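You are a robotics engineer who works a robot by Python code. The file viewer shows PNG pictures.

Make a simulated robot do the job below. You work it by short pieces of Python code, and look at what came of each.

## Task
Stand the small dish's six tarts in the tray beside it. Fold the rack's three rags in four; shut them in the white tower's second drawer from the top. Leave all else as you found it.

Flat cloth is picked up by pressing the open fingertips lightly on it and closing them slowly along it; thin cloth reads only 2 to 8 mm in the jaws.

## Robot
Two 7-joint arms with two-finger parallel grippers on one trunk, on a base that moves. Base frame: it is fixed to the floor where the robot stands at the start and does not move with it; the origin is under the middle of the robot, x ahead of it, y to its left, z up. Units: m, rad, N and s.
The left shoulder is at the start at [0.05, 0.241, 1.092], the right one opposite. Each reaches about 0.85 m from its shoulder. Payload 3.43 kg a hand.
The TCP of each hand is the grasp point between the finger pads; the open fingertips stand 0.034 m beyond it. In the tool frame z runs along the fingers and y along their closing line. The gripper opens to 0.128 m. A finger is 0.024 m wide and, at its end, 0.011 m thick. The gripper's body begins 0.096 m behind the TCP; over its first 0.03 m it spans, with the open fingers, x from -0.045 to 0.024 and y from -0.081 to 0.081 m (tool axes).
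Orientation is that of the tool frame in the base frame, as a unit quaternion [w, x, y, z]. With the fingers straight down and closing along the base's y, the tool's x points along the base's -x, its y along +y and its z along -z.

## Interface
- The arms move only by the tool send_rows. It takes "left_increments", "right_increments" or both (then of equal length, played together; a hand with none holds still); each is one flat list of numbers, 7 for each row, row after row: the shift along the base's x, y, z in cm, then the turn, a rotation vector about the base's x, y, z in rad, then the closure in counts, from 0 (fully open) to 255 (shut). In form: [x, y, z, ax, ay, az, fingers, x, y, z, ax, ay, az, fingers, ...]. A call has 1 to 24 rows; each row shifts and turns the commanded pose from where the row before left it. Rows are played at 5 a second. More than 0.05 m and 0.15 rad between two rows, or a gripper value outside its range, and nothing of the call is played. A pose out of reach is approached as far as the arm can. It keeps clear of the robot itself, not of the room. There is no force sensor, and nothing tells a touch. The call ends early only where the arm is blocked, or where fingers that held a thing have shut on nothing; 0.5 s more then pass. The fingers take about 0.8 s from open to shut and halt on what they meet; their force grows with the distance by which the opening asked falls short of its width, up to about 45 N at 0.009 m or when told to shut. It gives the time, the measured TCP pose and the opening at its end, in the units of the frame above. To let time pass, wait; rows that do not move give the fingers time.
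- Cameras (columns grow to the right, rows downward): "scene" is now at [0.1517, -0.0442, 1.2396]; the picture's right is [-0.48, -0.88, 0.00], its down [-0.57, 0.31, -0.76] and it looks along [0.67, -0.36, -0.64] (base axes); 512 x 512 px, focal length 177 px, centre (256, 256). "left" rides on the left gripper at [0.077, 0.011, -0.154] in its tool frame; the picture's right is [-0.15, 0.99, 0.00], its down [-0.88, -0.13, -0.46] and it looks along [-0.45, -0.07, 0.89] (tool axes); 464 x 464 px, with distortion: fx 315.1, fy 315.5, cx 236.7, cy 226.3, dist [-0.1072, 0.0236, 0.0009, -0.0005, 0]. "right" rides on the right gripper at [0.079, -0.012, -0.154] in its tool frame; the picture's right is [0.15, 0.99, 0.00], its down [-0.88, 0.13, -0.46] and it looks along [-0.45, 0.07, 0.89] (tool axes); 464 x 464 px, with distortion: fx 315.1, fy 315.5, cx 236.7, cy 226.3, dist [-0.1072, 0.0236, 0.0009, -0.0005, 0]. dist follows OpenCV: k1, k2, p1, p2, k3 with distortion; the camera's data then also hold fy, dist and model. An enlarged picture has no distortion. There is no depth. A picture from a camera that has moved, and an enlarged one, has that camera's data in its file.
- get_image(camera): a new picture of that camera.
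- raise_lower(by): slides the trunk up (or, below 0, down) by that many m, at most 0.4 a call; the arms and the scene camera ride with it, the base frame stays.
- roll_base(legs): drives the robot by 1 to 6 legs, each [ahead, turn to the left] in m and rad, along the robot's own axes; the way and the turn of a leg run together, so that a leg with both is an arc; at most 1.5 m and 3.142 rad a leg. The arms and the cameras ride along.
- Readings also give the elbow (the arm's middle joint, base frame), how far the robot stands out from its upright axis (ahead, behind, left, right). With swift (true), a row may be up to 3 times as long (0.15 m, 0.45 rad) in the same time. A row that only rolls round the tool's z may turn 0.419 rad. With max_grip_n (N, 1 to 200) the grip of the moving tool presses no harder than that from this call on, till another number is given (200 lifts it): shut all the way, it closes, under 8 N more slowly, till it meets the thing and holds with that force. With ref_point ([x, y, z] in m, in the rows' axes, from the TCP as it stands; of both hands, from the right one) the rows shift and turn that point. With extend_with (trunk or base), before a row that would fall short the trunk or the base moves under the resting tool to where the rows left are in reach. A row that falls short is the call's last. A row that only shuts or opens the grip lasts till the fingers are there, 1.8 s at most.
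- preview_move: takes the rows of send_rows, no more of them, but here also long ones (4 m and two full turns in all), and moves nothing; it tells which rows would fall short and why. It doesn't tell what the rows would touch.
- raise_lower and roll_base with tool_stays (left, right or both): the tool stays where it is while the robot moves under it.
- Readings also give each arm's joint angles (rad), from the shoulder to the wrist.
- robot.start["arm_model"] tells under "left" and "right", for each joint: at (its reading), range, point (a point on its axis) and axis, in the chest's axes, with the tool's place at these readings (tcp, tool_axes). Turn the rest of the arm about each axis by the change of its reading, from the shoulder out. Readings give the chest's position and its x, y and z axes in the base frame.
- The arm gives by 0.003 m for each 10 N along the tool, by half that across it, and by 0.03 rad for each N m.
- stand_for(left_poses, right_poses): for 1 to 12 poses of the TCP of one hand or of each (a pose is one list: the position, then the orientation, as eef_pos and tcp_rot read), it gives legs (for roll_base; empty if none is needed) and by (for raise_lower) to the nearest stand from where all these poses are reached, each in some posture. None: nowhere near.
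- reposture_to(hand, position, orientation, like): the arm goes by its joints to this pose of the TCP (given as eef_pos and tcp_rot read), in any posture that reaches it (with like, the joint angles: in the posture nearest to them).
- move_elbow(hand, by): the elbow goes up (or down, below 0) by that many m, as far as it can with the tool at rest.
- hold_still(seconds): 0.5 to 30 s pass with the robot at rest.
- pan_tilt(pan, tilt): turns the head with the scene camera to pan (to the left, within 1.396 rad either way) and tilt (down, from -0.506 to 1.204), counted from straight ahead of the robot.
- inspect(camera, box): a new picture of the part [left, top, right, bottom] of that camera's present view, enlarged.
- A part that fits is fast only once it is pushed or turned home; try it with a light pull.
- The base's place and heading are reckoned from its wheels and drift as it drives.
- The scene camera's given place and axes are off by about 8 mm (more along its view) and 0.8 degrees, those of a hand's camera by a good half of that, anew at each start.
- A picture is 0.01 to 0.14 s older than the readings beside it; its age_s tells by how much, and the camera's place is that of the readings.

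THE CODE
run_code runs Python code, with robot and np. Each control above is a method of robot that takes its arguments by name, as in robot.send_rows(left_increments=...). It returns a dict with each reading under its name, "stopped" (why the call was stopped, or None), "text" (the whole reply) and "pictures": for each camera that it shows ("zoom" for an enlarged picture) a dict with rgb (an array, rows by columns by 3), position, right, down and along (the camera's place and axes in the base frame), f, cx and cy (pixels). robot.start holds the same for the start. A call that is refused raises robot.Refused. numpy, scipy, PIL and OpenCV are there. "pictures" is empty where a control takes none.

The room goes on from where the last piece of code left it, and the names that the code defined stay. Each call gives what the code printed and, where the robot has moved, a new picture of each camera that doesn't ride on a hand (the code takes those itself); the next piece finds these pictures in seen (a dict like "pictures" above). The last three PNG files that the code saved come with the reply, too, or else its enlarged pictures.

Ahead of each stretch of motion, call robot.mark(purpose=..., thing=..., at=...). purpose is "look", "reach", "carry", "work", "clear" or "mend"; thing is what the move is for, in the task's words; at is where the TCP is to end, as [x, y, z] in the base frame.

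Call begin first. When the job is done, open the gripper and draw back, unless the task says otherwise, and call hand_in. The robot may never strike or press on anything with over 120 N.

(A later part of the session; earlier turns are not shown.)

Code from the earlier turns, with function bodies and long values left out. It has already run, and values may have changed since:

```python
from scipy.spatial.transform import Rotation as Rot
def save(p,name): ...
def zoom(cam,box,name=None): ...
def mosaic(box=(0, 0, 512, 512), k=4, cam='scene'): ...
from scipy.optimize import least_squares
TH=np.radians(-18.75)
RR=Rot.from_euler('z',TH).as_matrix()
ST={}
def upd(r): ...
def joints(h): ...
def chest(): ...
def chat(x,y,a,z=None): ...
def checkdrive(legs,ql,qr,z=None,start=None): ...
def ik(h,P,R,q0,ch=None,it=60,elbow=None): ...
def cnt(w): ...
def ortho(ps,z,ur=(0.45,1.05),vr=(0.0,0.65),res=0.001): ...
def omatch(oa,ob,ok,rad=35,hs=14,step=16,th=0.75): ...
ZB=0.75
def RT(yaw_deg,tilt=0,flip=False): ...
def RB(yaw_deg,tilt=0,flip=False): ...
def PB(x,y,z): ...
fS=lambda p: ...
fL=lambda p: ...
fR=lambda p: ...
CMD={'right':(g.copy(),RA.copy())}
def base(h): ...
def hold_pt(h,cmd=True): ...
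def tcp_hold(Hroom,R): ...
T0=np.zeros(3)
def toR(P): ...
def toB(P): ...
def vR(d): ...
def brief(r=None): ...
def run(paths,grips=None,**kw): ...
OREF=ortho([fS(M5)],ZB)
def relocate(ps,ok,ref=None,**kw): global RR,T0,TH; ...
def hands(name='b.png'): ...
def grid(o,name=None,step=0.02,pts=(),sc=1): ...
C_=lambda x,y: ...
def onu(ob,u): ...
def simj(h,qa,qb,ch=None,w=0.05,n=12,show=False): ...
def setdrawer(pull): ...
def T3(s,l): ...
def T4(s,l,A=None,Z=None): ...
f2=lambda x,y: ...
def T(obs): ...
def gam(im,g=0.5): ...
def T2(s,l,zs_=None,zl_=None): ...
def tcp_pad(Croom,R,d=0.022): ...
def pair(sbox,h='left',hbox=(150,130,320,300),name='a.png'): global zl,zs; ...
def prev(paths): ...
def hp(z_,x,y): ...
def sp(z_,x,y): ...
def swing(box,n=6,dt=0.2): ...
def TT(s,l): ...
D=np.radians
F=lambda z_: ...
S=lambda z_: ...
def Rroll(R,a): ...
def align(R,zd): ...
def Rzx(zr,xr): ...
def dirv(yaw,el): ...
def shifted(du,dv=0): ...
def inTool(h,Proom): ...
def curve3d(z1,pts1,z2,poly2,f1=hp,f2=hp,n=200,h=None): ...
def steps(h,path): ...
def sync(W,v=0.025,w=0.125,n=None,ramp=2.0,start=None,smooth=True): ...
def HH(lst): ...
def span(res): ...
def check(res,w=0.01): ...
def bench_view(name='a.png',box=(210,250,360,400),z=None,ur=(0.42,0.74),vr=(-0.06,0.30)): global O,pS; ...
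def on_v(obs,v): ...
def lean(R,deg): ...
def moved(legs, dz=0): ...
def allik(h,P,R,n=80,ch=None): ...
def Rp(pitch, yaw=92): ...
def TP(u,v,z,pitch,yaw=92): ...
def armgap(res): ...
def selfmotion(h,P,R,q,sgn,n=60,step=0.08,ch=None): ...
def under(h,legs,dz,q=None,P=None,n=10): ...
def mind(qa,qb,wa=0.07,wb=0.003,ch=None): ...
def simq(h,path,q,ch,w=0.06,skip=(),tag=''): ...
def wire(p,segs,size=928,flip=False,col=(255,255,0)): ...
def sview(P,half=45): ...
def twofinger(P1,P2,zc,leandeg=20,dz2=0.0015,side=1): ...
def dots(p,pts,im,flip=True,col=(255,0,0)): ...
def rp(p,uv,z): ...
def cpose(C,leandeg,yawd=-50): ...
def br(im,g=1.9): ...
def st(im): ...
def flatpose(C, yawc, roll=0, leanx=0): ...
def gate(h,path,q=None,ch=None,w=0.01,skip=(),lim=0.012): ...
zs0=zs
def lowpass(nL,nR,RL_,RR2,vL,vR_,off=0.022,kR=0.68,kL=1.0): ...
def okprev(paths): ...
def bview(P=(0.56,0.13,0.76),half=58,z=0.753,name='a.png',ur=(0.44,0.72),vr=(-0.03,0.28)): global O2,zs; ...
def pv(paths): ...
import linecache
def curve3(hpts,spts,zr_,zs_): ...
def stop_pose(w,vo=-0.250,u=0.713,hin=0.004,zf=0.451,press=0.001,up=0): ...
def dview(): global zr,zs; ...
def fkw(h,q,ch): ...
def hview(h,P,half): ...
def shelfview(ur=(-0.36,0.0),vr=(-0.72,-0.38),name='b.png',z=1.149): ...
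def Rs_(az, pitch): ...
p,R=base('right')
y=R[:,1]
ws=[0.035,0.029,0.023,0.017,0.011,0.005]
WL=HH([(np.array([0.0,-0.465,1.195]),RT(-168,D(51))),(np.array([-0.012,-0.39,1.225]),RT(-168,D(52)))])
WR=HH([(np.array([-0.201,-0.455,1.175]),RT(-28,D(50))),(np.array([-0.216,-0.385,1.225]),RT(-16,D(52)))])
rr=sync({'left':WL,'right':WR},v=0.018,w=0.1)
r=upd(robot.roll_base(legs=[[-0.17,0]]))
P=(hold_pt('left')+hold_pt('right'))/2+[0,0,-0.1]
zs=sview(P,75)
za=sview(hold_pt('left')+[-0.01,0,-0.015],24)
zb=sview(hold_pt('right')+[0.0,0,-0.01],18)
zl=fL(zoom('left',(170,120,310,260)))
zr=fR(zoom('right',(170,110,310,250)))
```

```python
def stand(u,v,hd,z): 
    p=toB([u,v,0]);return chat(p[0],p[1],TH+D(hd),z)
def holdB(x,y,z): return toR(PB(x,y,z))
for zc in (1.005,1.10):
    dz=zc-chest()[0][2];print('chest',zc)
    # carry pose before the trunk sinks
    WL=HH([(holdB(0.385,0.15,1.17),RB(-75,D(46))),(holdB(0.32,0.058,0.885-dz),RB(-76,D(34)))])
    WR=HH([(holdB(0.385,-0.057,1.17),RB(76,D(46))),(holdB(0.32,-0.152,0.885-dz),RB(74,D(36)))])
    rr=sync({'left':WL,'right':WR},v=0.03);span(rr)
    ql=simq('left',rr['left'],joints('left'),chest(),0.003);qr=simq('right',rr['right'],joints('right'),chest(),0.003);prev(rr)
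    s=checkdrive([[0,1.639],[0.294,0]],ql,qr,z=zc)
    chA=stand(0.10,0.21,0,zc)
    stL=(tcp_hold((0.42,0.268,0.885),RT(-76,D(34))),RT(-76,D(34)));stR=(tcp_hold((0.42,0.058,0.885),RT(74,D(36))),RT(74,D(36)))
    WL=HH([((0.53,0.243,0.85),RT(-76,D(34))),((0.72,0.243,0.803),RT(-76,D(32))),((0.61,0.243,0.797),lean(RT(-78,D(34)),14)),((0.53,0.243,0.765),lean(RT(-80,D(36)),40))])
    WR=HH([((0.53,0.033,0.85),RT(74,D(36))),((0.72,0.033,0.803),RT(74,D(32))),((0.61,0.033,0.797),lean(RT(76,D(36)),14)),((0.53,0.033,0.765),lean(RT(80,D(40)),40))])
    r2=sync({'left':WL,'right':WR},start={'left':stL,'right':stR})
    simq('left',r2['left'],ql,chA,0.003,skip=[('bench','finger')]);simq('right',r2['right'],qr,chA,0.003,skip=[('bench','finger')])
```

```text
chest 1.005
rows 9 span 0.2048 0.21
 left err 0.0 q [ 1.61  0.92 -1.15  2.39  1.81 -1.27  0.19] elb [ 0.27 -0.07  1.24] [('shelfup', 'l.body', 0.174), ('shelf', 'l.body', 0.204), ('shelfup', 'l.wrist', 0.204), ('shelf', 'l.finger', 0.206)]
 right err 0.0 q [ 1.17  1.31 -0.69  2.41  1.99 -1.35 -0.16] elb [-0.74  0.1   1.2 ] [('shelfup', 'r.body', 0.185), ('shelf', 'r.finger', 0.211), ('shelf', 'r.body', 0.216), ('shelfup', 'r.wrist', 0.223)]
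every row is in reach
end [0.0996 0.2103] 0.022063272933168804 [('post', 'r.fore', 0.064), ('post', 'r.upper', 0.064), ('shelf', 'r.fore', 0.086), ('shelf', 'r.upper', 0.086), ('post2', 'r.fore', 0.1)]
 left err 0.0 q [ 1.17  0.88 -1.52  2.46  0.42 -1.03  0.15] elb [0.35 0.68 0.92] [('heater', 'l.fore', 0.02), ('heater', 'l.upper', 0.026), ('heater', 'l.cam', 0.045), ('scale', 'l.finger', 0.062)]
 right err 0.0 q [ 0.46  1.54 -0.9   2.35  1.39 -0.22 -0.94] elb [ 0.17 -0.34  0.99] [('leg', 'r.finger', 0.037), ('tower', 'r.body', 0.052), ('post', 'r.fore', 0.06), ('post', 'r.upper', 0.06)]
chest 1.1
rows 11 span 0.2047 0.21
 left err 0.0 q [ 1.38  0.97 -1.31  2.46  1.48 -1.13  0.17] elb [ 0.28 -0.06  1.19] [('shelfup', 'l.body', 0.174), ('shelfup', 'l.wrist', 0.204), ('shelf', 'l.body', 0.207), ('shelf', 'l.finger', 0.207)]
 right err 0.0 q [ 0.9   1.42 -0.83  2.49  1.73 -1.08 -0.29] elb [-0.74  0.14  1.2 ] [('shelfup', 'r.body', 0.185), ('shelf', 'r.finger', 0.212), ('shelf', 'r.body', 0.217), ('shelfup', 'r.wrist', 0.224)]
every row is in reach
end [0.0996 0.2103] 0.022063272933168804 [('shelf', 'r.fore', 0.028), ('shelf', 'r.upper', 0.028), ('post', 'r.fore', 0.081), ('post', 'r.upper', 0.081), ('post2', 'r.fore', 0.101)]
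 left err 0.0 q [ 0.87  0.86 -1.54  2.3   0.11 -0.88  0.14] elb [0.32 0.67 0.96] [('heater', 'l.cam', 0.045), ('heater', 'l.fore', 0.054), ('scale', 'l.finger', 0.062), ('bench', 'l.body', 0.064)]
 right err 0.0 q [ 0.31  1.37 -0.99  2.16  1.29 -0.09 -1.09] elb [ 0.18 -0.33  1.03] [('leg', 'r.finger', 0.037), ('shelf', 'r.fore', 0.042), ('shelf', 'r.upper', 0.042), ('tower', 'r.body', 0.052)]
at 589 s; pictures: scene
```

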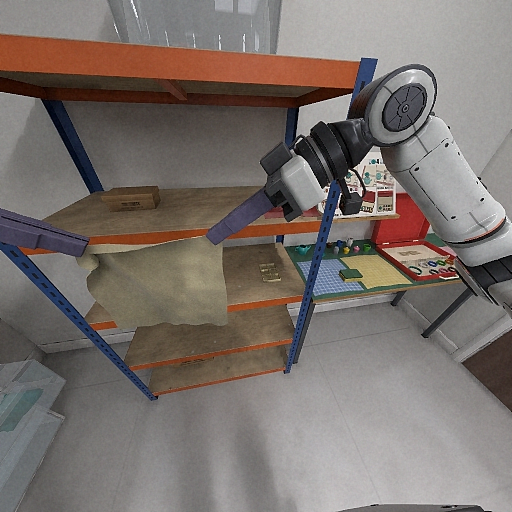

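```python
def tryA(zc,ua,va,hd,ahead=0.42,show=True):
    dz=zc-chest()[0][2];chA=stand(ua,va,hd,zc);c0=chest()
    def back(P,R): # pose at stand A -> same pose relative to the present chest
        M=c0[1]@chA[1].T;return M@(P-chA[0])+c0[0],M@R
    stL=HH([((ahead,0.243,0.885),RT(-76,D(34)))])[0];stR=HH([((ahead,0.033,0.885),RT(74,D(36)))])[0]
    WL=HH([(holdB(0.40,0.15,1.15),RB(-75,D(46)))])+[back(*stL)];WR=HH([(holdB(0.40,-0.057,1.15),RB(76,D(46)))])+[back(*stR)]
    rr=sync({'left':WL,'right':WR},v=0.03);span(rr)
    ql=simq('left',rr['left'],joints('left'),c0,0.003);qr=simq('right',rr['right'],joints('right'),c0,0.003);prev(rr)
    b=toR([*ST['robot x, y, heading'][:2],0]);h0=ST['robot x, y, heading'][2]-TH
    d=np.array([ua,va])-b[:2];a=np.arctan2(d[1],d[0]);legs=[[0,a-h0],[np.linalg.norm(d),0],[0,D(hd)-a]];print(np.round(legs,3).tolist())
    s=checkdrive(legs,ql,qr,z=zc)
    WL=HH([((0.53,0.243,0.85),RT(-76,D(34))),((0.72,0.243,0.803),RT(-76,D(32))),((0.61,0.243,0.797),lean(RT(-78,D(34)),14)),((0.53,0.243,0.765),lean(RT(-80,D(36)),40))])
    WR=HH([((0.53,0.033,0.85),RT(74,D(36))),((0.72,0.033,0.803),RT(74,D(32))),((0.61,0.033,0.797),lean(RT(76,D(36)),14)),((0.53,0.033,0.765),lean(RT(80,D(40)),40))])
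    r2=sync({'left':WL,'right':WR},start={'left':stL,'right':stR})
    simq('left',r2['left'],ql,chA,0.003,skip=[('bench','finger')]);simq('right',r2['right'],qr,chA,0.003,skip=[('bench','finger')])
    return rr,legs
for a in[(1.175,0.085,0.23,4),(1.2243,0.085,0.23,4),(1.175,0.085,0.21,0)]:
    print(a);tryA(*a)
```

```text
(1.175, 0.085, 0.23, 4)
rows 14 span 0.2047 0.21
 left err 0.0 q [ 1.24  0.71 -1.47  2.28  1.2  -1.06  0.17] elb [ 0.22 -0.1   1.14] [('shelfup', 'l.body', 0.173), ('shelf', 'l.body', 0.182), ('shelfup', 'l.wrist', 0.203), ('shelf', 'l.finger', 0.204)]
 right err 0.0 q [ 0.66  1.66 -0.98  2.4   1.74 -0.75 -0.63] elb [-0.74  0.19  1.24] [('shelfup', 'r.body', 0.184), ('shelf', 'r.finger', 0.209), ('shelf', 'r.body', 0.21), ('shelfup', 'r.wrist', 0.222)]
every row is in reach
[[0.0, 1.71], [0.28, 0.0], [0.0, -0.001]]
end [0.085 0.23 ] 3.9999999999999196 [('shelf', 'r.fore', 0.034), ('shelf', 'r.upper', 0.034), ('post2', 'r.fore', 0.103), ('post2', 'r.upper', 0.103), ('post', 'r.fore', 0.117)]
 left err 0.0 q [ 0.74  0.66 -1.54  2.    0.01 -0.73  0.09] elb [0.28 0.66 0.99] [('heater', 'l.cam', 0.045), ('scale', 'l.finger', 0.061), ('bench', 'l.body', 0.064), ('heater', 'l.fore', 0.066)]
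 right err 0.0 q [-0.24  1.15 -0.47  1.93  2.16 -0.21 -2.18] elb [ 0.16 -0.29  1.04] [('leg', 'r.finger', 0.037), ('tower', 'r.body', 0.052), ('shelf', 'r.fore', 0.054), ('shelf', 'r.upper', 0.054)]
(1.2243, 0.085, 0.23, 4)
rows 16 span 0.2047 0.21
 left err 0.0 q [ 1.12  0.71 -1.53  2.23  1.07 -0.99  0.14] elb [ 0.22 -0.09  1.12] [('shelfup', 'l.body', 0.173), ('shelf', 'l.body', 0.181), ('shelfup', 'l.wrist', 0.203), ('shelf', 'l.finger', 0.205)]
 right err 0.0 q [ 0.56  1.58 -1.06  2.34  1.6  -0.66 -0.64] elb [-0.75  0.18  1.22] [('shelfup', 'r.body', 0.184), ('shelf', 'r.finger', 0.21), ('shelf', 'r.body', 0.21), ('shelfup', 'r.wrist', 0.222)]
every row is in reach
[[0.0, 1.71], [0.28, 0.0], [0.0, -0.001]]
end [0.085 0.23 ] 3.9999999999999196 [('shelf', 'r.fore', 0.049), ('shelf', 'r.upper', 0.049), ('post2', 'r.fore', 0.101), ('post2', 'r.upper', 0.101), ('post', 'r.fore', 0.107)]
 left err 0.0 q [ 0.6   0.61 -1.47  1.85 -0.08 -0.62  0.06] elb [0.26 0.65 1.01] [('heater', 'l.cam', 0.045), ('scale', 'l.finger', 0.061), ('bench', 'l.body', 0.064), ('bench', 'l.cam', 0.073)]
 right err 0.0 q [-0.24  0.98 -0.44  1.77  2.14 -0.31 -2.32] elb [ 0.14 -0.26  1.05] [('leg', 'r.finger', 0.037), ('tower', 'r.body', 0.052), ('shelf', 'r.fore', 0.064), ('shelf', 'r.upper', 0.064)]
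(1.175, 0.085, 0.21, 0)
rows 13 span 0.2047 0.21
 left err 0.0 q [ 1.2   0.88 -1.45  2.36  1.2  -1.04  0.16] elb [ 0.26 -0.07  1.15] [('shelfup', 'l.body', 0.173), ('shelf', 'l.body', 0.183), ('shelfup', 'l.wrist', 0.203), ('shelf', 'l.finger', 0.204)]
 right err 0.0 q [ 0.71  1.43 -0.96  2.37  1.6  -0.9  -0.48] elb [-0.74  0.15  1.19] [('shelfup', 'r.body', 0.184), ('shelf', 'r.finger', 0.21), ('shelf', 'r.body', 0.21), ('shelfup', 'r.wrist', 0.222)]
every row is in reach
[[0.0, 1.638], [0.279, 0.0], [0.0, 0.001]]
end [0.085 0.21 ] 7.315275767366088e-14 [('shelf', 'r.fore', 0.023), ('shelf', 'r.upper', 0.023), ('post', 'r.fore', 0.101), ('post', 'r.upper', 0.101), ('post2', 'r.fore', 0.102)]
 left err 0.0 q [ 0.66  0.79 -1.47  2.07 -0.03 -0.71  0.11] elb [0.28 0.66 0.99] [('heater', 'l.cam', 0.045), ('scale', 'l.finger', 0.061), ('bench', 'l.body', 0.064), ('heater', 'l.fore', 0.066)]
 right err 0.0 q [ 0.12  1.14 -0.84  1.92  1.9  -0.16 -1.89] elb [ 0.17 -0.31  1.03] [('shelf', 'r.fore', 0.032), ('shelf', 'r.upper', 0.032), ('leg', 'r.finger', 0.037), ('tower', 'r.body', 0.052)]
at 589 s; pictures: scene
```

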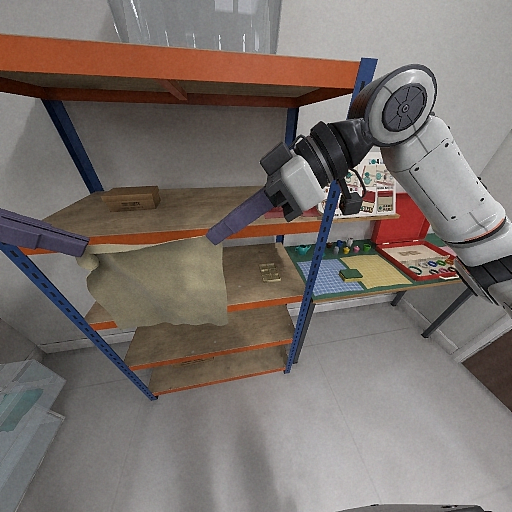

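```python
stL=HH([((0.42,0.243,0.885),RT(-76,D(34)))])[0];stR=HH([((0.42,0.033,0.885),RT(74,D(36)))])[0]
WL=HH([((0.53,0.243,0.85),RT(-76,D(34))),((0.72,0.243,0.803),RT(-76,D(32))),((0.61,0.243,0.797),lean(RT(-78,D(34)),14)),((0.53,0.243,0.765),lean(RT(-80,D(36)),40))])
WR=HH([((0.53,0.033,0.85),RT(74,D(36))),((0.72,0.033,0.803),RT(74,D(32))),((0.61,0.033,0.797),lean(RT(76,D(36)),14)),((0.53,0.033,0.765),lean(RT(80,D(40)),40))])
r2=sync({'left':WL,'right':WR},start={'left':stL,'right':stR})
for st_ in[(0.085,0.19,0,1.2243),(0.085,0.19,0,1.175)]:
    chA=stand(*st_);print(st_)
    for q in allik('right',*stR,n=60,ch=chA):
        if q[5]>0: continue
        print(q.round(2),toR(ik('right',*stR,q,chA)[2][3]).round(2),end=' -> ');simq('right',r2['right'],q,chA,0.003,skip=[('bench','finger'),('leg','finger')])
```

```text
(0.085, 0.19, 0, 1.2243)
[ 1.78  1.28 -2.3   2.33  1.46 -0.55 -0.35] [ 0.24 -0.34  1.23] ->  right err 0.0 q [ 1.08  1.02 -2.14  1.78  1.55  0.41 -1.26] elb [ 0.28 -0.31  1.13] [('post', 'r.fore', 0.046), ('post', 'r.upper', 0.046), ('tower', 'r.body', 0.052), ('shelf', 'r.upper', 0.06)]
[ 0.98  1.35 -1.42  2.33  1.41 -0.76 -0.39] [ 0.21 -0.35  1.18] ->  right err 0.0 q [ 0.77  1.08 -1.74  1.78  1.36  0.24 -1.19] elb [ 0.25 -0.32  1.1 ] [('shelf', 'r.fore', 0.025), ('shelf', 'r.upper', 0.025), ('tower', 'r.body', 0.052), ('post', 'r.fore', 0.054)]
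[-0.01  0.9  -0.21  2.33  1.26 -1.33 -0.55] [ 0.15 -0.29  1.03] ->  right err 0.0 q [-0.2   0.68 -0.32  1.78  1.5  -0.53 -1.9 ] elb [ 0.11 -0.24  0.98] [('tower', 'r.body', 0.052), ('scale', 'r.finger', 0.066), ('spray', 'r.body', 0.072), ('bench', 'r.body', 0.088)]
[-0.04  0.21  0.14  2.33  0.94 -1.98 -0.87] [ 0.14 -0.12  0.92] ->  right err 0.0 q [-0.25  0.17  0.14  1.78  1.2  -1.04 -2.06] elb [ 0.08 -0.11  0.92] [('tower', 'r.body', 0.052), ('scale', 'r.finger', 0.066), ('spray', 'r.body', 0.072), ('bench', 'r.body', 0.088)]
[-0.86  2.33  0.15  2.33  1.33 -0.01 -0.  ] [ 0.31 -0.27  1.35] ->  right err 0.2427 q [-1.13  2.13  0.13  1.97  1.74  0.55 -1.37] elb [ 0.29 -0.31  1.28] [('post', 'r.fore', 0.055), ('post', 'r.upper', 0.055), ('shelf', 'r.fore', 0.098), ('shelf', 'r.upper', 0.115)]
[-1.1   1.96  0.54  2.33  1.49 -0.41 -0.32] [ 0.26 -0.33  1.27] ->  right err 0.247 q [-1.13  2.13  0.13  1.97  1.74  0.55 -1.38] elb [ 0.29 -0.31  1.28] [('post', 'r.fore', 0.048), ('post', 'r.upper', 0.048), ('shelf', 'r.fore', 0.096), ('shelf', 'r.upper', 0.096)]
(0.085, 0.19, 0, 1.175)
[ 2.18  1.28 -2.54  2.39  1.65 -0.59 -0.38] [ 0.23 -0.34  1.22] ->  right err 0.0 q [ 1.48  0.99 -2.55  1.94  1.75  0.51 -1.31] elb [ 0.31 -0.3   1.14] [('post', 'r.fore', 0.05), ('post', 'r.upper', 0.05), ('tower', 'r.body', 0.052), ('shelf', 'r.fore', 0.054)]
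[ 1.74  1.37 -2.04  2.39  1.59 -0.74 -0.37] [ 0.21 -0.35  1.18] ->  right err 0.0 q [ 0.44  1.17 -1.23  1.94  0.56 -0.01 -0.47] elb [ 0.2  -0.33  1.05] [('shelf', 'r.fore', 0.024), ('shelf', 'r.upper', 0.024), ('post', 'r.fore', 0.045), ('post', 'r.upper', 0.045)]
[ 1.42  1.39 -1.71  2.39  1.56 -0.8  -0.37] [ 0.21 -0.35  1.16] ->  right err 0.0 q [ 0.44  1.17 -1.23  1.94  0.68 -0.01 -0.59] elb [ 0.2  -0.33  1.05] [('shelf', 'r.fore', 0.017), ('shelf', 'r.upper', 0.017), ('post', 'r.fore', 0.046), ('post', 'r.upper', 0.046)]
[ 1.01  1.38 -1.27  2.39  1.54 -0.88 -0.37] [ 0.2  -0.35  1.14] ->  right err 0.0 q [ 0.43  1.17 -1.22  1.94  1.   -0.01 -0.91] elb [ 0.2  -0.33  1.05] [('shelf', 'r.fore', 0.016), ('shelf', 'r.upper', 0.016), ('tower', 'r.body', 0.052), ('post', 'r.fore', 0.053)]
[ 0.54  1.32 -0.76  2.39  1.5  -1.   -0.38] [ 0.19 -0.35  1.11] ->  right err 0.0 q [ 0.18  1.11 -0.91  1.94  1.49 -0.13 -1.48] elb [ 0.17 -0.32  1.03] [('shelf', 'r.fore', 0.021), ('shelf', 'r.upper', 0.021), ('tower', 'r.body', 0.052), ('scale', 'r.finger', 0.066)]
[ 0.07  0.65 -0.02  2.39  1.26 -1.71 -0.52] [ 0.17 -0.24  0.93] ->  right err 0.0 q [-0.26  0.55 -0.1   1.94  1.3  -0.77 -1.74] elb [ 0.09 -0.21  0.91] [('tower', 'r.body', 0.052), ('scale', 'r.finger', 0.066), ('spray', 'r.body', 0.072), ('bench', 'r.body', 0.088)]
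[-0.62  2.43  0.04  2.39 -2.8  -0.11 -2.03] [ 0.29 -0.25  1.36] ->  right err 0.145 q [-1.13  1.86  0.39  2.13 -2.84 -0.08 -2.98] elb [ 0.23 -0.35  1.2 ] [('shelf', 'r.fore', 0.037), ('shelf', 'r.upper', 0.037), ('post', 'r.fore', 0.051), ('post', 'r.upper', 0.051)]
[ 0.08  0.37  0.1   2.39  1.13 -1.98 -0.63] [ 0.18 -0.17  0.89] ->  right err 0.0 q [-0.27  0.32  0.07  1.94  1.2  -0.99 -1.84] elb [ 0.08 -0.15  0.89] [('tower', 'r.body', 0.052), ('scale', 'r.finger', 0.066), ('spray', 'r.body', 0.072), ('bench', 'r.body', 0.088)]
[-0.65  2.21  0.16  2.39  2.01 -0.22 -0.63] [ 0.26 -0.3   1.31] ->  right err 0.12 q [-1.13  2.3   0.12  2.09  1.8   0.59 -1.18] elb [ 0.33 -0.28  1.25] [('post', 'r.fore', 0.07), ('post', 'r.upper', 0.07), ('shelf', 'r.fore', 0.113), ('shelf', 'r.upper', 0.113)]
[-0.77  1.99  0.37  2.39  1.72 -0.45 -0.41] [ 0.24 -0.33  1.26] ->  right err 0.12 q [-1.13  2.3   0.12  2.09  1.8   0.59 -1.18] elb [ 0.33 -0.28  1.25] [('post', 'r.fore', 0.056), ('post', 'r.upper', 0.056), ('shelf', 'r.fore', 0.088), ('shelf', 'r.upper', 0.088)]
at 589 s; pictures: none, as the robot has not moved
```

```python
chA=stand(0.085,0.19,0,chest()[0][2]);c0=chest()
def back(P,R,chA=chA,c0=c0):
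    M=c0[1]@chA[1].T;return M@(P-chA[0])+c0[0],M@R
stL=HH([((0.41,0.243,0.895),RT(-76,D(36)))])[0];stR=HH([((0.41,0.034,0.895),RT(76,D(40)))])[0]
WL=HH([(holdB(0.385,0.135,1.12),RB(-76,D(45)))])+[back(*stL)];WR=HH([(holdB(0.385,-0.072,1.12),RB(78,D(46)))])+[back(*stR)]
rr=sync({'left':WL,'right':WR},v=0.028,ramp=3);span(rr)
gate('left',rr['left'],w=0.003,lim=0.05);gate('right',rr['right'],w=0.003,lim=0.05);okprev(rr)
r=run(rr);print(r['left_width'],r['right_width']);brief(r)
e=toR(ST['right_elbow']);print(e)
r=upd(robot.move_elbow(hand='right',by=float(1.02-e[2])));CMD.clear();brief(r)
legs=[[0,1.496],[0.281,0.143]];checkdrive(legs,joints('left'),joints('right'))
```

```text
rows 16 span 0.2046 0.209
left err 0.0 q [ 1.06  0.99 -1.47  2.37  1.1  -0.91  0.07] [('shelfup', 'l.body', 0.172), ('shelf', 'l.body', 0.187), ('shelfup', 'l.wrist', 0.203)]
right err 0.0 q [ 0.58  1.39 -1.01  2.34  1.51 -0.75 -0.56] [('shelfup', 'r.body', 0.183), ('shelf', 'r.body', 0.21), ('shelf', 'r.finger', 0.21)]
every row is in reach
left off by mm [-1.2  1.4 -0.4]
0.0024 0.0019
stopped: None  t 592.5
left tcp [-0.1501 -0.1155  0.9249] hold [-0.1611 -0.1175  0.8946] z-axis [-0.584 -0.104 -0.805] y-axis [ 0.176 -0.984 -0.   ] w 0.0024 elbow [ 0.283 -0.035  1.129] q [ 1.03  0.99 -1.45  2.38  1.09 -0.92  0.06]
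right tcp [-0.3803 -0.1007  0.9245] hold [-0.3679 -0.1046  0.895 ] z-axis [ 0.613 -0.195 -0.766] y-axis [0.305 0.952 0.002] w 0.0019 elbow [-0.739  0.147  1.168] q [ 0.57  1.39 -1.    2.34  1.51 -0.76 -0.56]
base uv [-0.1944  0.2106] head -93.9 chest z 1.224 out [0.38, 0.28, 0.55, 0.61]
[-0.739   0.1466  1.168 ]
stopped: None  t 594.5
left tcp [-0.1497 -0.1161  0.9251] hold [-0.1606 -0.1181  0.8948] z-axis [-0.583 -0.105 -0.806] y-axis [ 0.178 -0.984 -0.001] w 0.0024 elbow [ 0.283 -0.035  1.13 ] q [ 1.03  0.99 -1.45  2.38  1.09 -0.92  0.06]
right tcp [-0.3804 -0.1005  0.9245] hold [-0.3679 -0.1045  0.895 ] z-axis [ 0.612 -0.198 -0.765] y-axis [0.31  0.951 0.001] w 0.0019 elbow [-0.669  0.196  1.021] q [-0.12  0.86 -0.08  2.34  1.33 -1.34 -0.66]
base uv [-0.1944  0.2106] head -93.9 chest z 1.2242 out [0.38, 0.28, 0.55, 0.55]
end [0.0857 0.1906] 0.02206327293309565 [('shelf', 'r.fore', 0.104), ('shelf', 'r.upper', 0.104), ('heater', 'l.cam', 0.133), ('bench', 'r.finger', 0.144), ('bench', 'l.finger', 0.144)]
at 595 s; pictures: scene
```

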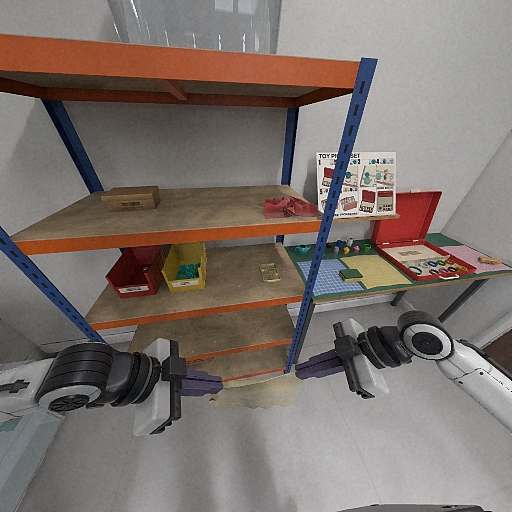

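```python
r=upd(robot.roll_base(legs=[[0,1.496]]));CMD.clear()
def arc_to(u,v):
    x,y,a=ST['robot x, y, heading'];b=toR([x,y,0]);h=a-TH;d=np.array([u,v])-b[:2];al=(np.arctan2(d[1],d[0])-h+np.pi)%(2*np.pi)-np.pi
    L=np.linalg.norm(d)*(al/np.sin(al) if abs(al)>1e-4 else 1);return [float(L),float(2*al)],np.degrees(h+2*al)
x,y,a=ST['robot x, y, heading'];h=a-TH;b=toR([x,y,0]);print(b,np.degrees(h))
leg=[float(0.082-b[0]),float(-h)];s=checkdrive([leg],joints('left'),joints('right'))
r=upd(robot.roll_base(legs=[leg]));CMD.clear();brief(r)
M=fS(mosaic((128,192,384,448),4));save(M,'a.png')
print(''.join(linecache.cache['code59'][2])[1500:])
```

```text
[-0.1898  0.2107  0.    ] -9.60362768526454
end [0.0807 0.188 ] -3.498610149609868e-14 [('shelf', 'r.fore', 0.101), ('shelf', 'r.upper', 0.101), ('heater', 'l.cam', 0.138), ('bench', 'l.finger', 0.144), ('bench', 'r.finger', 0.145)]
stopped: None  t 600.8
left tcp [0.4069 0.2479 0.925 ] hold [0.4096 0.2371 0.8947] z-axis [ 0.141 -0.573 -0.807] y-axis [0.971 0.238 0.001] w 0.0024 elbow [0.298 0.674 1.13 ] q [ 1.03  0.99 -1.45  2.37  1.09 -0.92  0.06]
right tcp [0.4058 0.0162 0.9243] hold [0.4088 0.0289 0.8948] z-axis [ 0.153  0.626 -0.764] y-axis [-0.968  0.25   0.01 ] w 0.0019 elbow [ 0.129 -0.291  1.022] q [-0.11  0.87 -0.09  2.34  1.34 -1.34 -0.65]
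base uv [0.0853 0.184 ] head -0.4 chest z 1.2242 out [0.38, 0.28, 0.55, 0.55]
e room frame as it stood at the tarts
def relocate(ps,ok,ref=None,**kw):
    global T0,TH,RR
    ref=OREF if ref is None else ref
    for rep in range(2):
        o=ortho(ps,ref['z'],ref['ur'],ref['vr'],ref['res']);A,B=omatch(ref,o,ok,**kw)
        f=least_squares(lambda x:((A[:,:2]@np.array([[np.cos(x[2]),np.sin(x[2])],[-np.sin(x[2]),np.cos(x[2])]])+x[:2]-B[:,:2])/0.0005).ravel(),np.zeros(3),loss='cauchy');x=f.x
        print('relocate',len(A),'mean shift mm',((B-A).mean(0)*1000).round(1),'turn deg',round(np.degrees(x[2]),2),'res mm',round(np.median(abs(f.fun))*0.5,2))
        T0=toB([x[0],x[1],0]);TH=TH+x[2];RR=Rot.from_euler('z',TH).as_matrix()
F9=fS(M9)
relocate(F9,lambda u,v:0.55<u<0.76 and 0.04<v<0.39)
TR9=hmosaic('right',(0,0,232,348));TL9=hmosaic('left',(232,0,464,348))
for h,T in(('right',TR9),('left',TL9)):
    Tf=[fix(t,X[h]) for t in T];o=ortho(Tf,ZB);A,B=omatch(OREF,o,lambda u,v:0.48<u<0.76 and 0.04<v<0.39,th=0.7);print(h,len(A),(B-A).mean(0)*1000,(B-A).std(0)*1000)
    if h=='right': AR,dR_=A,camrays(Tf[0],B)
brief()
at 601 s; pictures: scene, a.png
```

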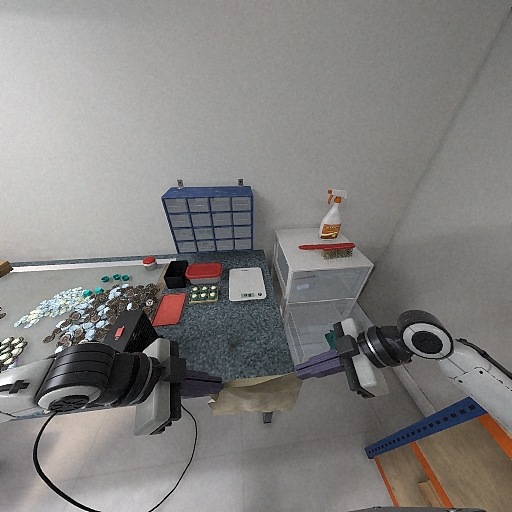

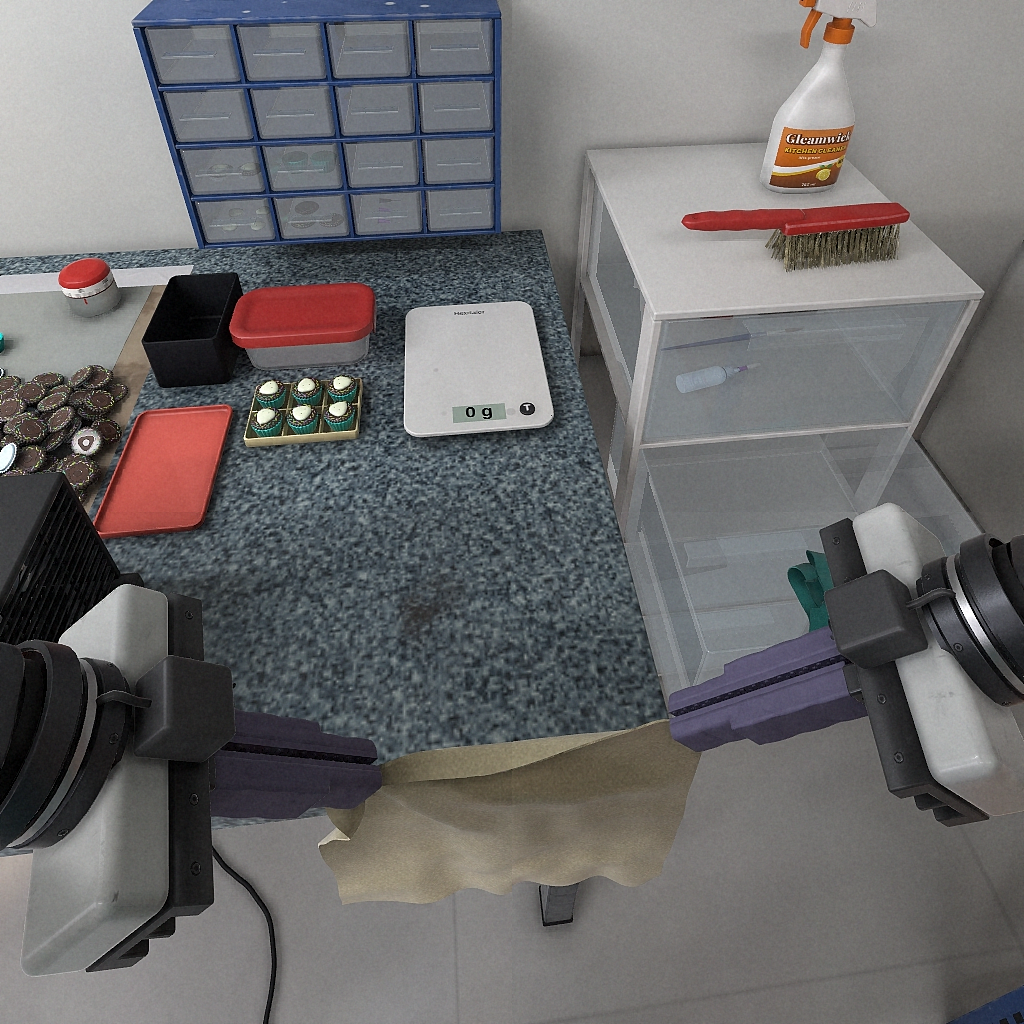

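```python
print(OREF['z'],OREF['ur'],OREF['vr'],OREF['res'])
relocate(M,lambda u,v:0.55<u<0.77 and 0.05<v<0.39)
brief()
O=ortho([M],ZB,ur=(0.42,0.86),vr=(-0.1,0.5),res=0.0006);save(grid(O),'a.png')
```

```text
0.7474148140807767 (0.45, 1.05) (0.0, 0.65) 0.001
relocate 293 mean shift mm [ -8.  -21.6   0. ] turn deg -1.35 res mm 0.05
relocate 293 mean shift mm [-0. -0.  0.] turn deg 0.0 res mm 0.04
left tcp [0.4138 0.2637 0.925 ] hold [0.4168 0.2531 0.8947] z-axis [ 0.155 -0.57  -0.807] y-axis [0.965 0.26  0.001] w 0.0024 elbow [0.295 0.687 1.13 ] q [ 1.03  0.99 -1.45  2.37  1.09 -0.92  0.06]
right tcp [0.4182 0.0321 0.9243] hold [0.4209 0.0449 0.8948] z-axis [ 0.139  0.63  -0.764] y-axis [-0.974  0.227  0.01 ] w 0.0019 elbow [ 0.148 -0.281  1.022] q [-0.11  0.87 -0.09  2.34  1.34 -1.34 -0.65]
base uv [0.0938 0.1923] head 1.0 chest z 1.2242 out [0.38, 0.28, 0.55, 0.55]
at 601 s; pictures: a.png
```

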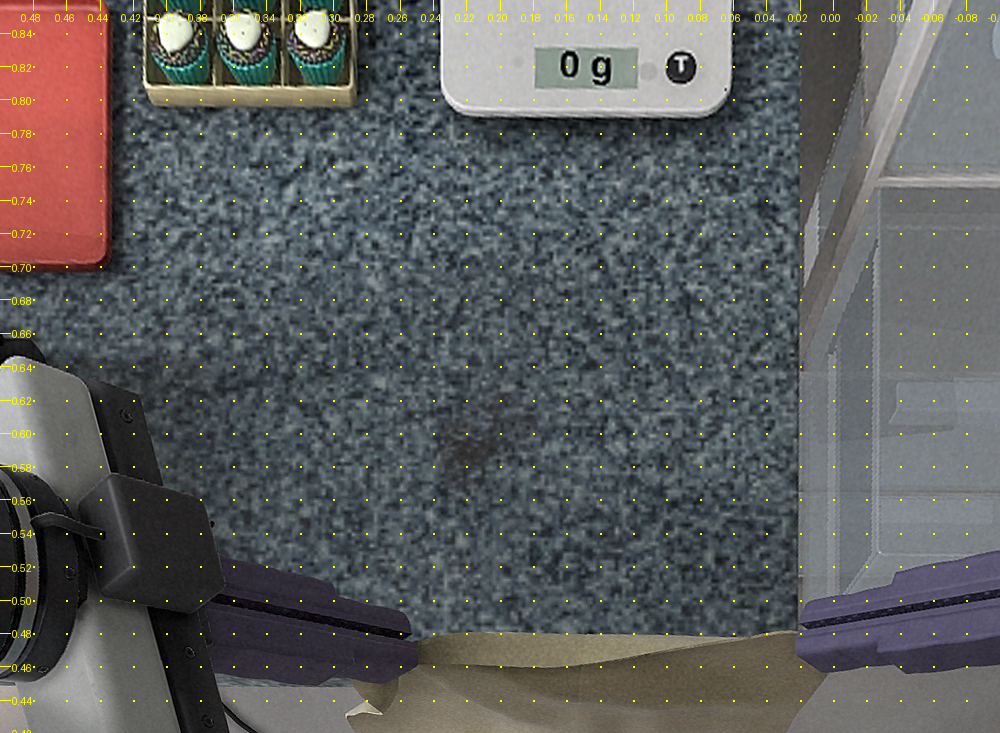

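```python
Tn,THn=T0.copy(),TH
def setframe(T_,th):
    global T0,TH,RR
    T0=np.array(T_,float);TH=th;RR=Rot.from_euler('z',TH).as_matrix()
setframe([-0.0005,-0.0024,0],D(-18.929670512250457))
for k in ['pS','zs0','zs1','z0','z1','z2','z3','z4','z5','zz','zz2','zc','pp','M10','Mh']:
    p=globals()[k]
    if 'position' in p: print(k,toR(p['position']).round(3),vR(p['along']).round(2),p['rgb'].shape,round(p['f']))
setframe(Tn,THn)
```

```text
pS [0.31  0.188 1.151] [ 0.65 -0.33 -0.68] (512, 512, 3) 177
zs0 [0.325 0.246 1.331] [ 0.79  0.18 -0.58] (512, 512, 3) 825
zs1 [0.216 0.188 1.349] [ 0.54  0.   -0.84] (512, 512, 3) 2269
z0 [0.455 0.188 0.94 ] [ 0.45 -0.03 -0.89] (464, 464, 3) 1021
z1 [0.48  0.189 0.939] [ 0.45  0.11 -0.89] (464, 464, 3) 1104
z2 [ 0.532 -0.049  1.032] [ 0.29  0.42 -0.86] (464, 464, 3) 1838
z3 [0.325 0.246 1.332] [ 0.79  0.18 -0.58] (512, 512, 3) 2837
z4 [0.259 0.188 1.191] [ 0.81  0.01 -0.58] (512, 512, 3) 1297
z5 [0.39  0.481 1.095] [ 0.86 -0.47 -0.2 ] (464, 464, 3) 395
zz [ 0.473 -0.065  1.168] [ 0.28  0.95 -0.14] (464, 464, 3) 585
zz2 [ 0.473 -0.065  1.168] [ 0.28  0.95 -0.14] (464, 464, 3) 675
Traceback (most recent call last):
  File "code345", line 8, in <module>
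    if 'position' in p: print(k,toR(p['position']).round(3),vR(p['along']).round(2),p['rgb'].shape,round(p['f']))
       ^^^^^^^^^^^^^^^
TypeError: argument of type 'float' is not iterable
at 601 s; pictures: none, as the robot has not moved
```

```python
try:
    setframe([-0.0005,-0.0024,0],D(-18.929670512250457))
    o=ortho([zs0],OREF['z'],OREF['ur'],OREF['vr'],OREF['res']);A,B=omatch(OREF,o,lambda u,v:0.48<u<0.77 and 0.05<v<0.39)
    print(len(A),A.mean(0),((B-A).mean(0)*1000).round(1),((B-A).std(0)*1000).round(1))
finally: setframe(Tn,THn)
```

```text
157 [0.6415 0.2228 0.7474] [1.6 5.  0. ] [12.2 10.4  0. ]
at 601 s; pictures: none, as the robot has not moved
```

```python
d=(B-A)[:,:2];m=np.median(d,0);k=np.linalg.norm(d-m,axis=1)<0.003;print(k.sum(),m*1000)
A_,B_=A[k],B[k]
f=least_squares(lambda x:((A_[:,:2]@np.array([[np.cos(x[2]),np.sin(x[2])],[-np.sin(x[2]),np.cos(x[2])]])+x[:2]-B_[:,:2])/0.0005).ravel(),np.zeros(3),loss='cauchy');x=f.x;print(x,np.degrees(x[2]),np.median(abs(f.fun))*0.5)
for p in[(0.454,0.1),(0.56,0.02),(0.70,-0.24)]:
    print(p,(np.array(p)@np.array([[np.cos(x[2]),np.sin(x[2])],[-np.sin(x[2]),np.cos(x[2])]])+x[:2]-p)*1000)
```

```text
98 [-0.0743  2.5818]
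[0.0004 0.0002 0.0034] 0.19360976131551286 0.04358628009495935
(0.454, 0.1) [0.104  1.6975]
(0.56, 0.02) [0.3737 2.0561]
(0.7, -0.24) [1.2515 2.5307]
at 601 s; pictures: none, as the robot has not moved
```

```python
XOFF=x.copy()
def apply_off():
    th=TH-XOFF[2];setframe(T0-Rot.from_euler('z',th).apply([XOFF[0],XOFF[1],0]),th)
apply_off();print(hold_pt('left'),hold_pt('right'))
VL,VR=0.2435,0.034
RLn,RRn=RT(-78,D(34)),RT(78,D(40))
way=[(0.45,0.88),(0.53,0.848),(0.64,0.822),(0.715,0.803)]
WL=HH([((u,VL,z),RLn) for u,z in way]);WR=HH([((u,VR,z),RRn) for u,z in way])
rr=sync({'left':WL,'right':WR},v=0.02,ramp=3);span(rr)
gate('left',rr['left'],w=0.003,skip=[('bench','finger')],lim=0.025);gate('right',rr['right'],w=0.003,skip=[('bench','finger')],lim=0.025);okprev(rr)
robot.mark(purpose='work',thing='beige rag: lay it out for the first fold',at=[float(x) for x in WL[-1][0]])
r=run(rr);print(r['left_width'],r['right_width'],joints('right').round(2))
bview(P=(0.61,0.14,0.76),half=62,z=0.751,ur=(0.46,0.78),vr=(-0.02,0.30))
```

```text
[0.4163 0.2546 0.8947] [0.4212 0.0465 0.8948]
rows 18 span 0.2083 0.2098
left err 0.0 q [ 1.15  0.23 -1.33  0.73  1.73 -1.02 -1.11] [('heater', 'l.cam', 0.053), ('scale', 'l.finger', 0.064), ('heater', 'l.fore', 0.103)]
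right err 0.0 q [ 0.85  0.36 -0.47  0.79  1.26 -1.35 -1.38] [('tower', 'r.body', 0.048), ('scale', 'r.finger', 0.069), ('spray', 'r.body', 0.07)]
every row is in reach
right off by mm [-1.2 -0.5 -0.4]
0.0024 0.0019 [ 0.84  0.36 -0.48  0.8   1.27 -1.36 -1.37]
at 609 s; pictures: scene, a.png
```

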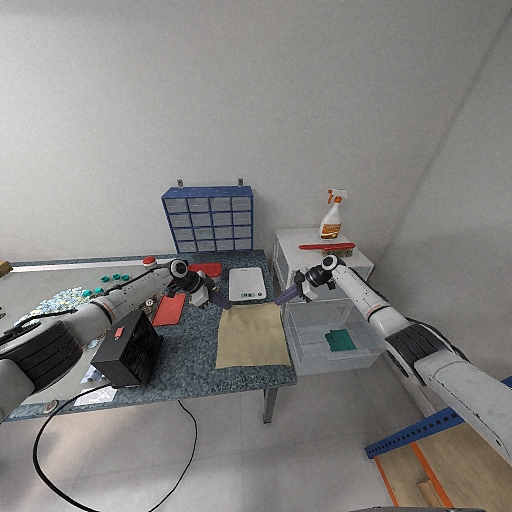

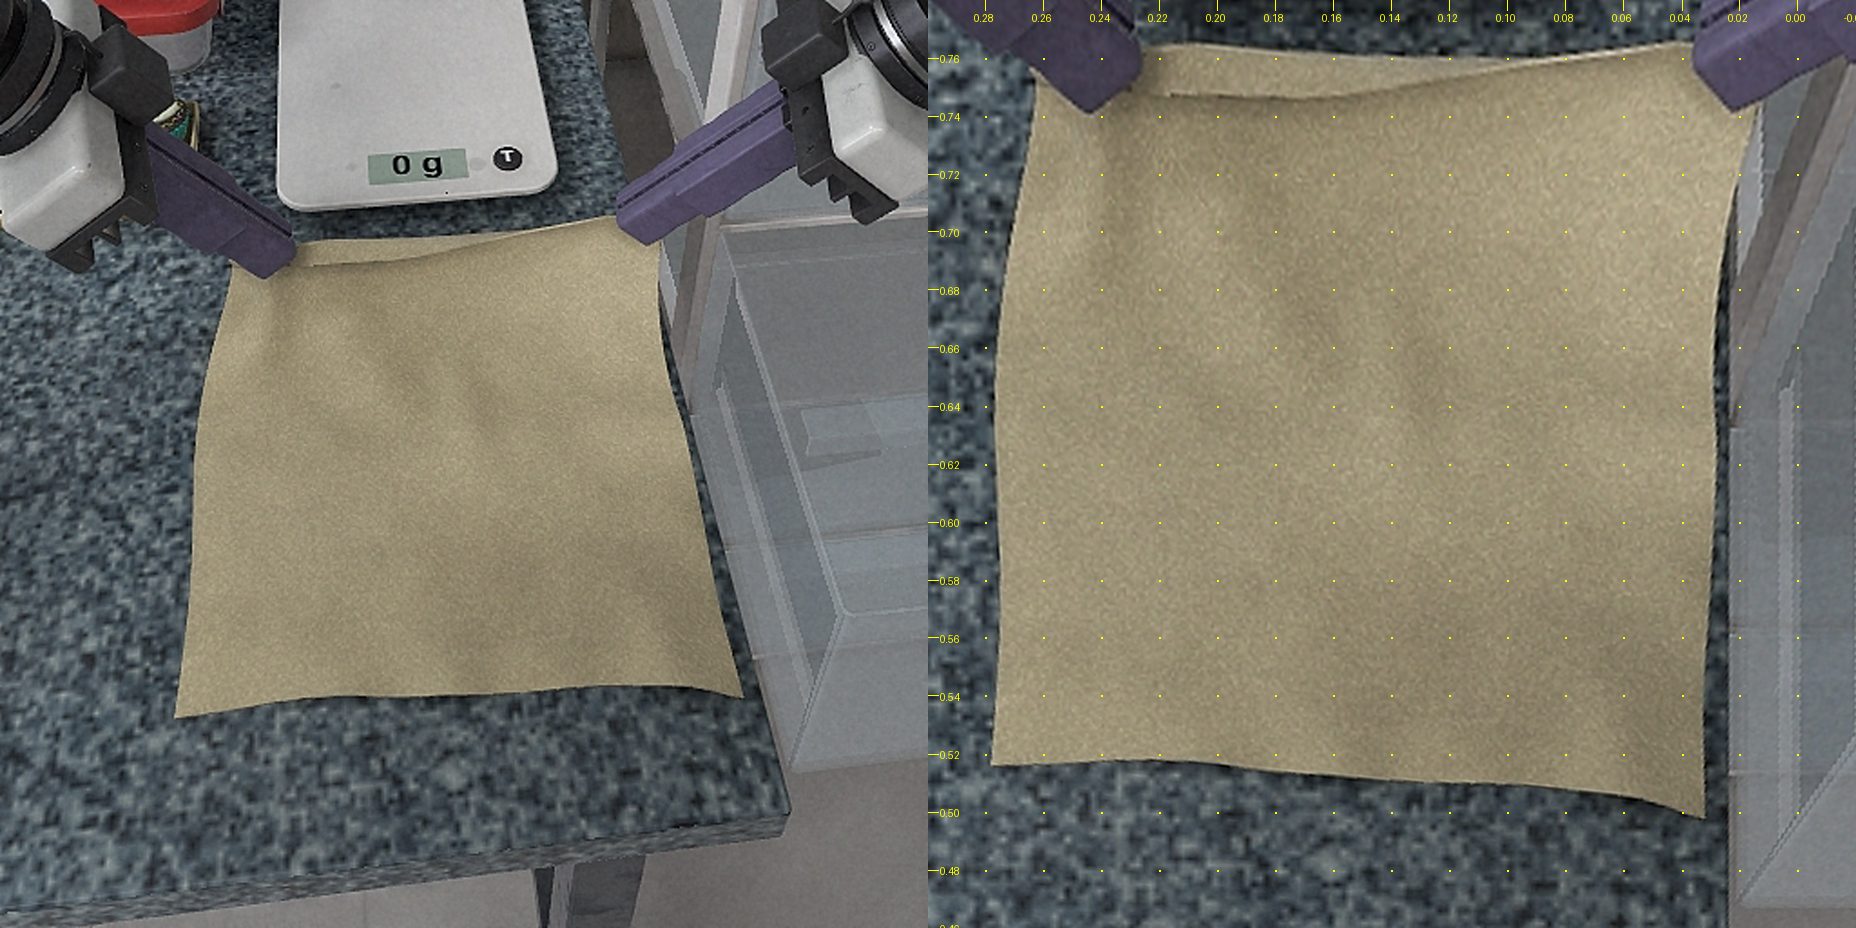

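```python
def lowpass2(nL,nR,vL,vR_,offL,offR,RL_,RR2,endz=0.768,ln=38):
    sL,sR=hold_pt('left'),hold_pt('right');WL=[];WR=[];nm=(nL+nR)/2
    for du,z,k,f in [(0.142,0.803,0.08,0.35),(0.093,0.797,0.42,0.7),(0.054,0.781,0.78,0.92),(None,endz,1,1)]:
        WL.append(((nm+(nL-nm)*f+(du or offL),sL[1]+(vL-sL[1])*f,z),lean(RL_,ln*k)));WR.append(((nm+(nR-nm)*f+(du or offR),sR[1]+(vR_-sR[1])*f,z),lean(RR2,ln*k)))
    return HH(WL),HH(WR)
RL2,RR2=RT(-80,D(36)),RT(82,D(42))
WL,WR=lowpass2(0.516,0.499,0.2545,0.0455,0.023,0.023,RL2,RR2)
rr=sync({'left':WL,'right':WR},v=0.016,w=0.1);span(rr)
gate('left',rr['left'],w=0.003,skip=[('bench','finger')],lim=0.025);gate('right',rr['right'],w=0.003,skip=[('bench','finger')],lim=0.025);okprev(rr)
robot.mark(purpose='work',thing='beige rag: first fold',at=[float(x) for x in WR[-1][0]])
r=run(rr);print(r['left_width'],r['right_width'],joints('left').round(2),joints('right').round(2))
zl=fL(zoom('left',(100,60,360,320)));zr=fR(zoom('right',(100,60,360,320)));save(br(np.hstack([F(zl),F(zr)]),1.2),'b.png')
bview(P=(0.56,0.15,0.76),half=56,z=0.752,ur=(0.43,0.75),vr=(-0.02,0.30))
```

```text
rows 15 span 0.2095 0.2098
left err 0.0 q [ 0.45  0.78 -1.26  1.93  0.08 -0.54 -0.14] [('heater', 'l.cam', 0.032), ('heater', 'l.fore', 0.063), ('bench', 'l.body', 0.064)]
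right err 0.0 q [-0.28  0.59 -0.17  1.83  1.44 -0.69 -1.91] [('leg', 'r.finger', 0.037), ('tower', 'r.body', 0.052), ('scale', 'r.finger', 0.072)]
every row is in reach
right off by mm [-1.7 -0.3 -0.9]
0.0024 0.0019 [ 0.44  0.78 -1.25  1.93  0.09 -0.55 -0.15] [-0.29  0.59 -0.17  1.83  1.44 -0.68 -1.92]
at 612 s; pictures: scene, b.png, a.png
```

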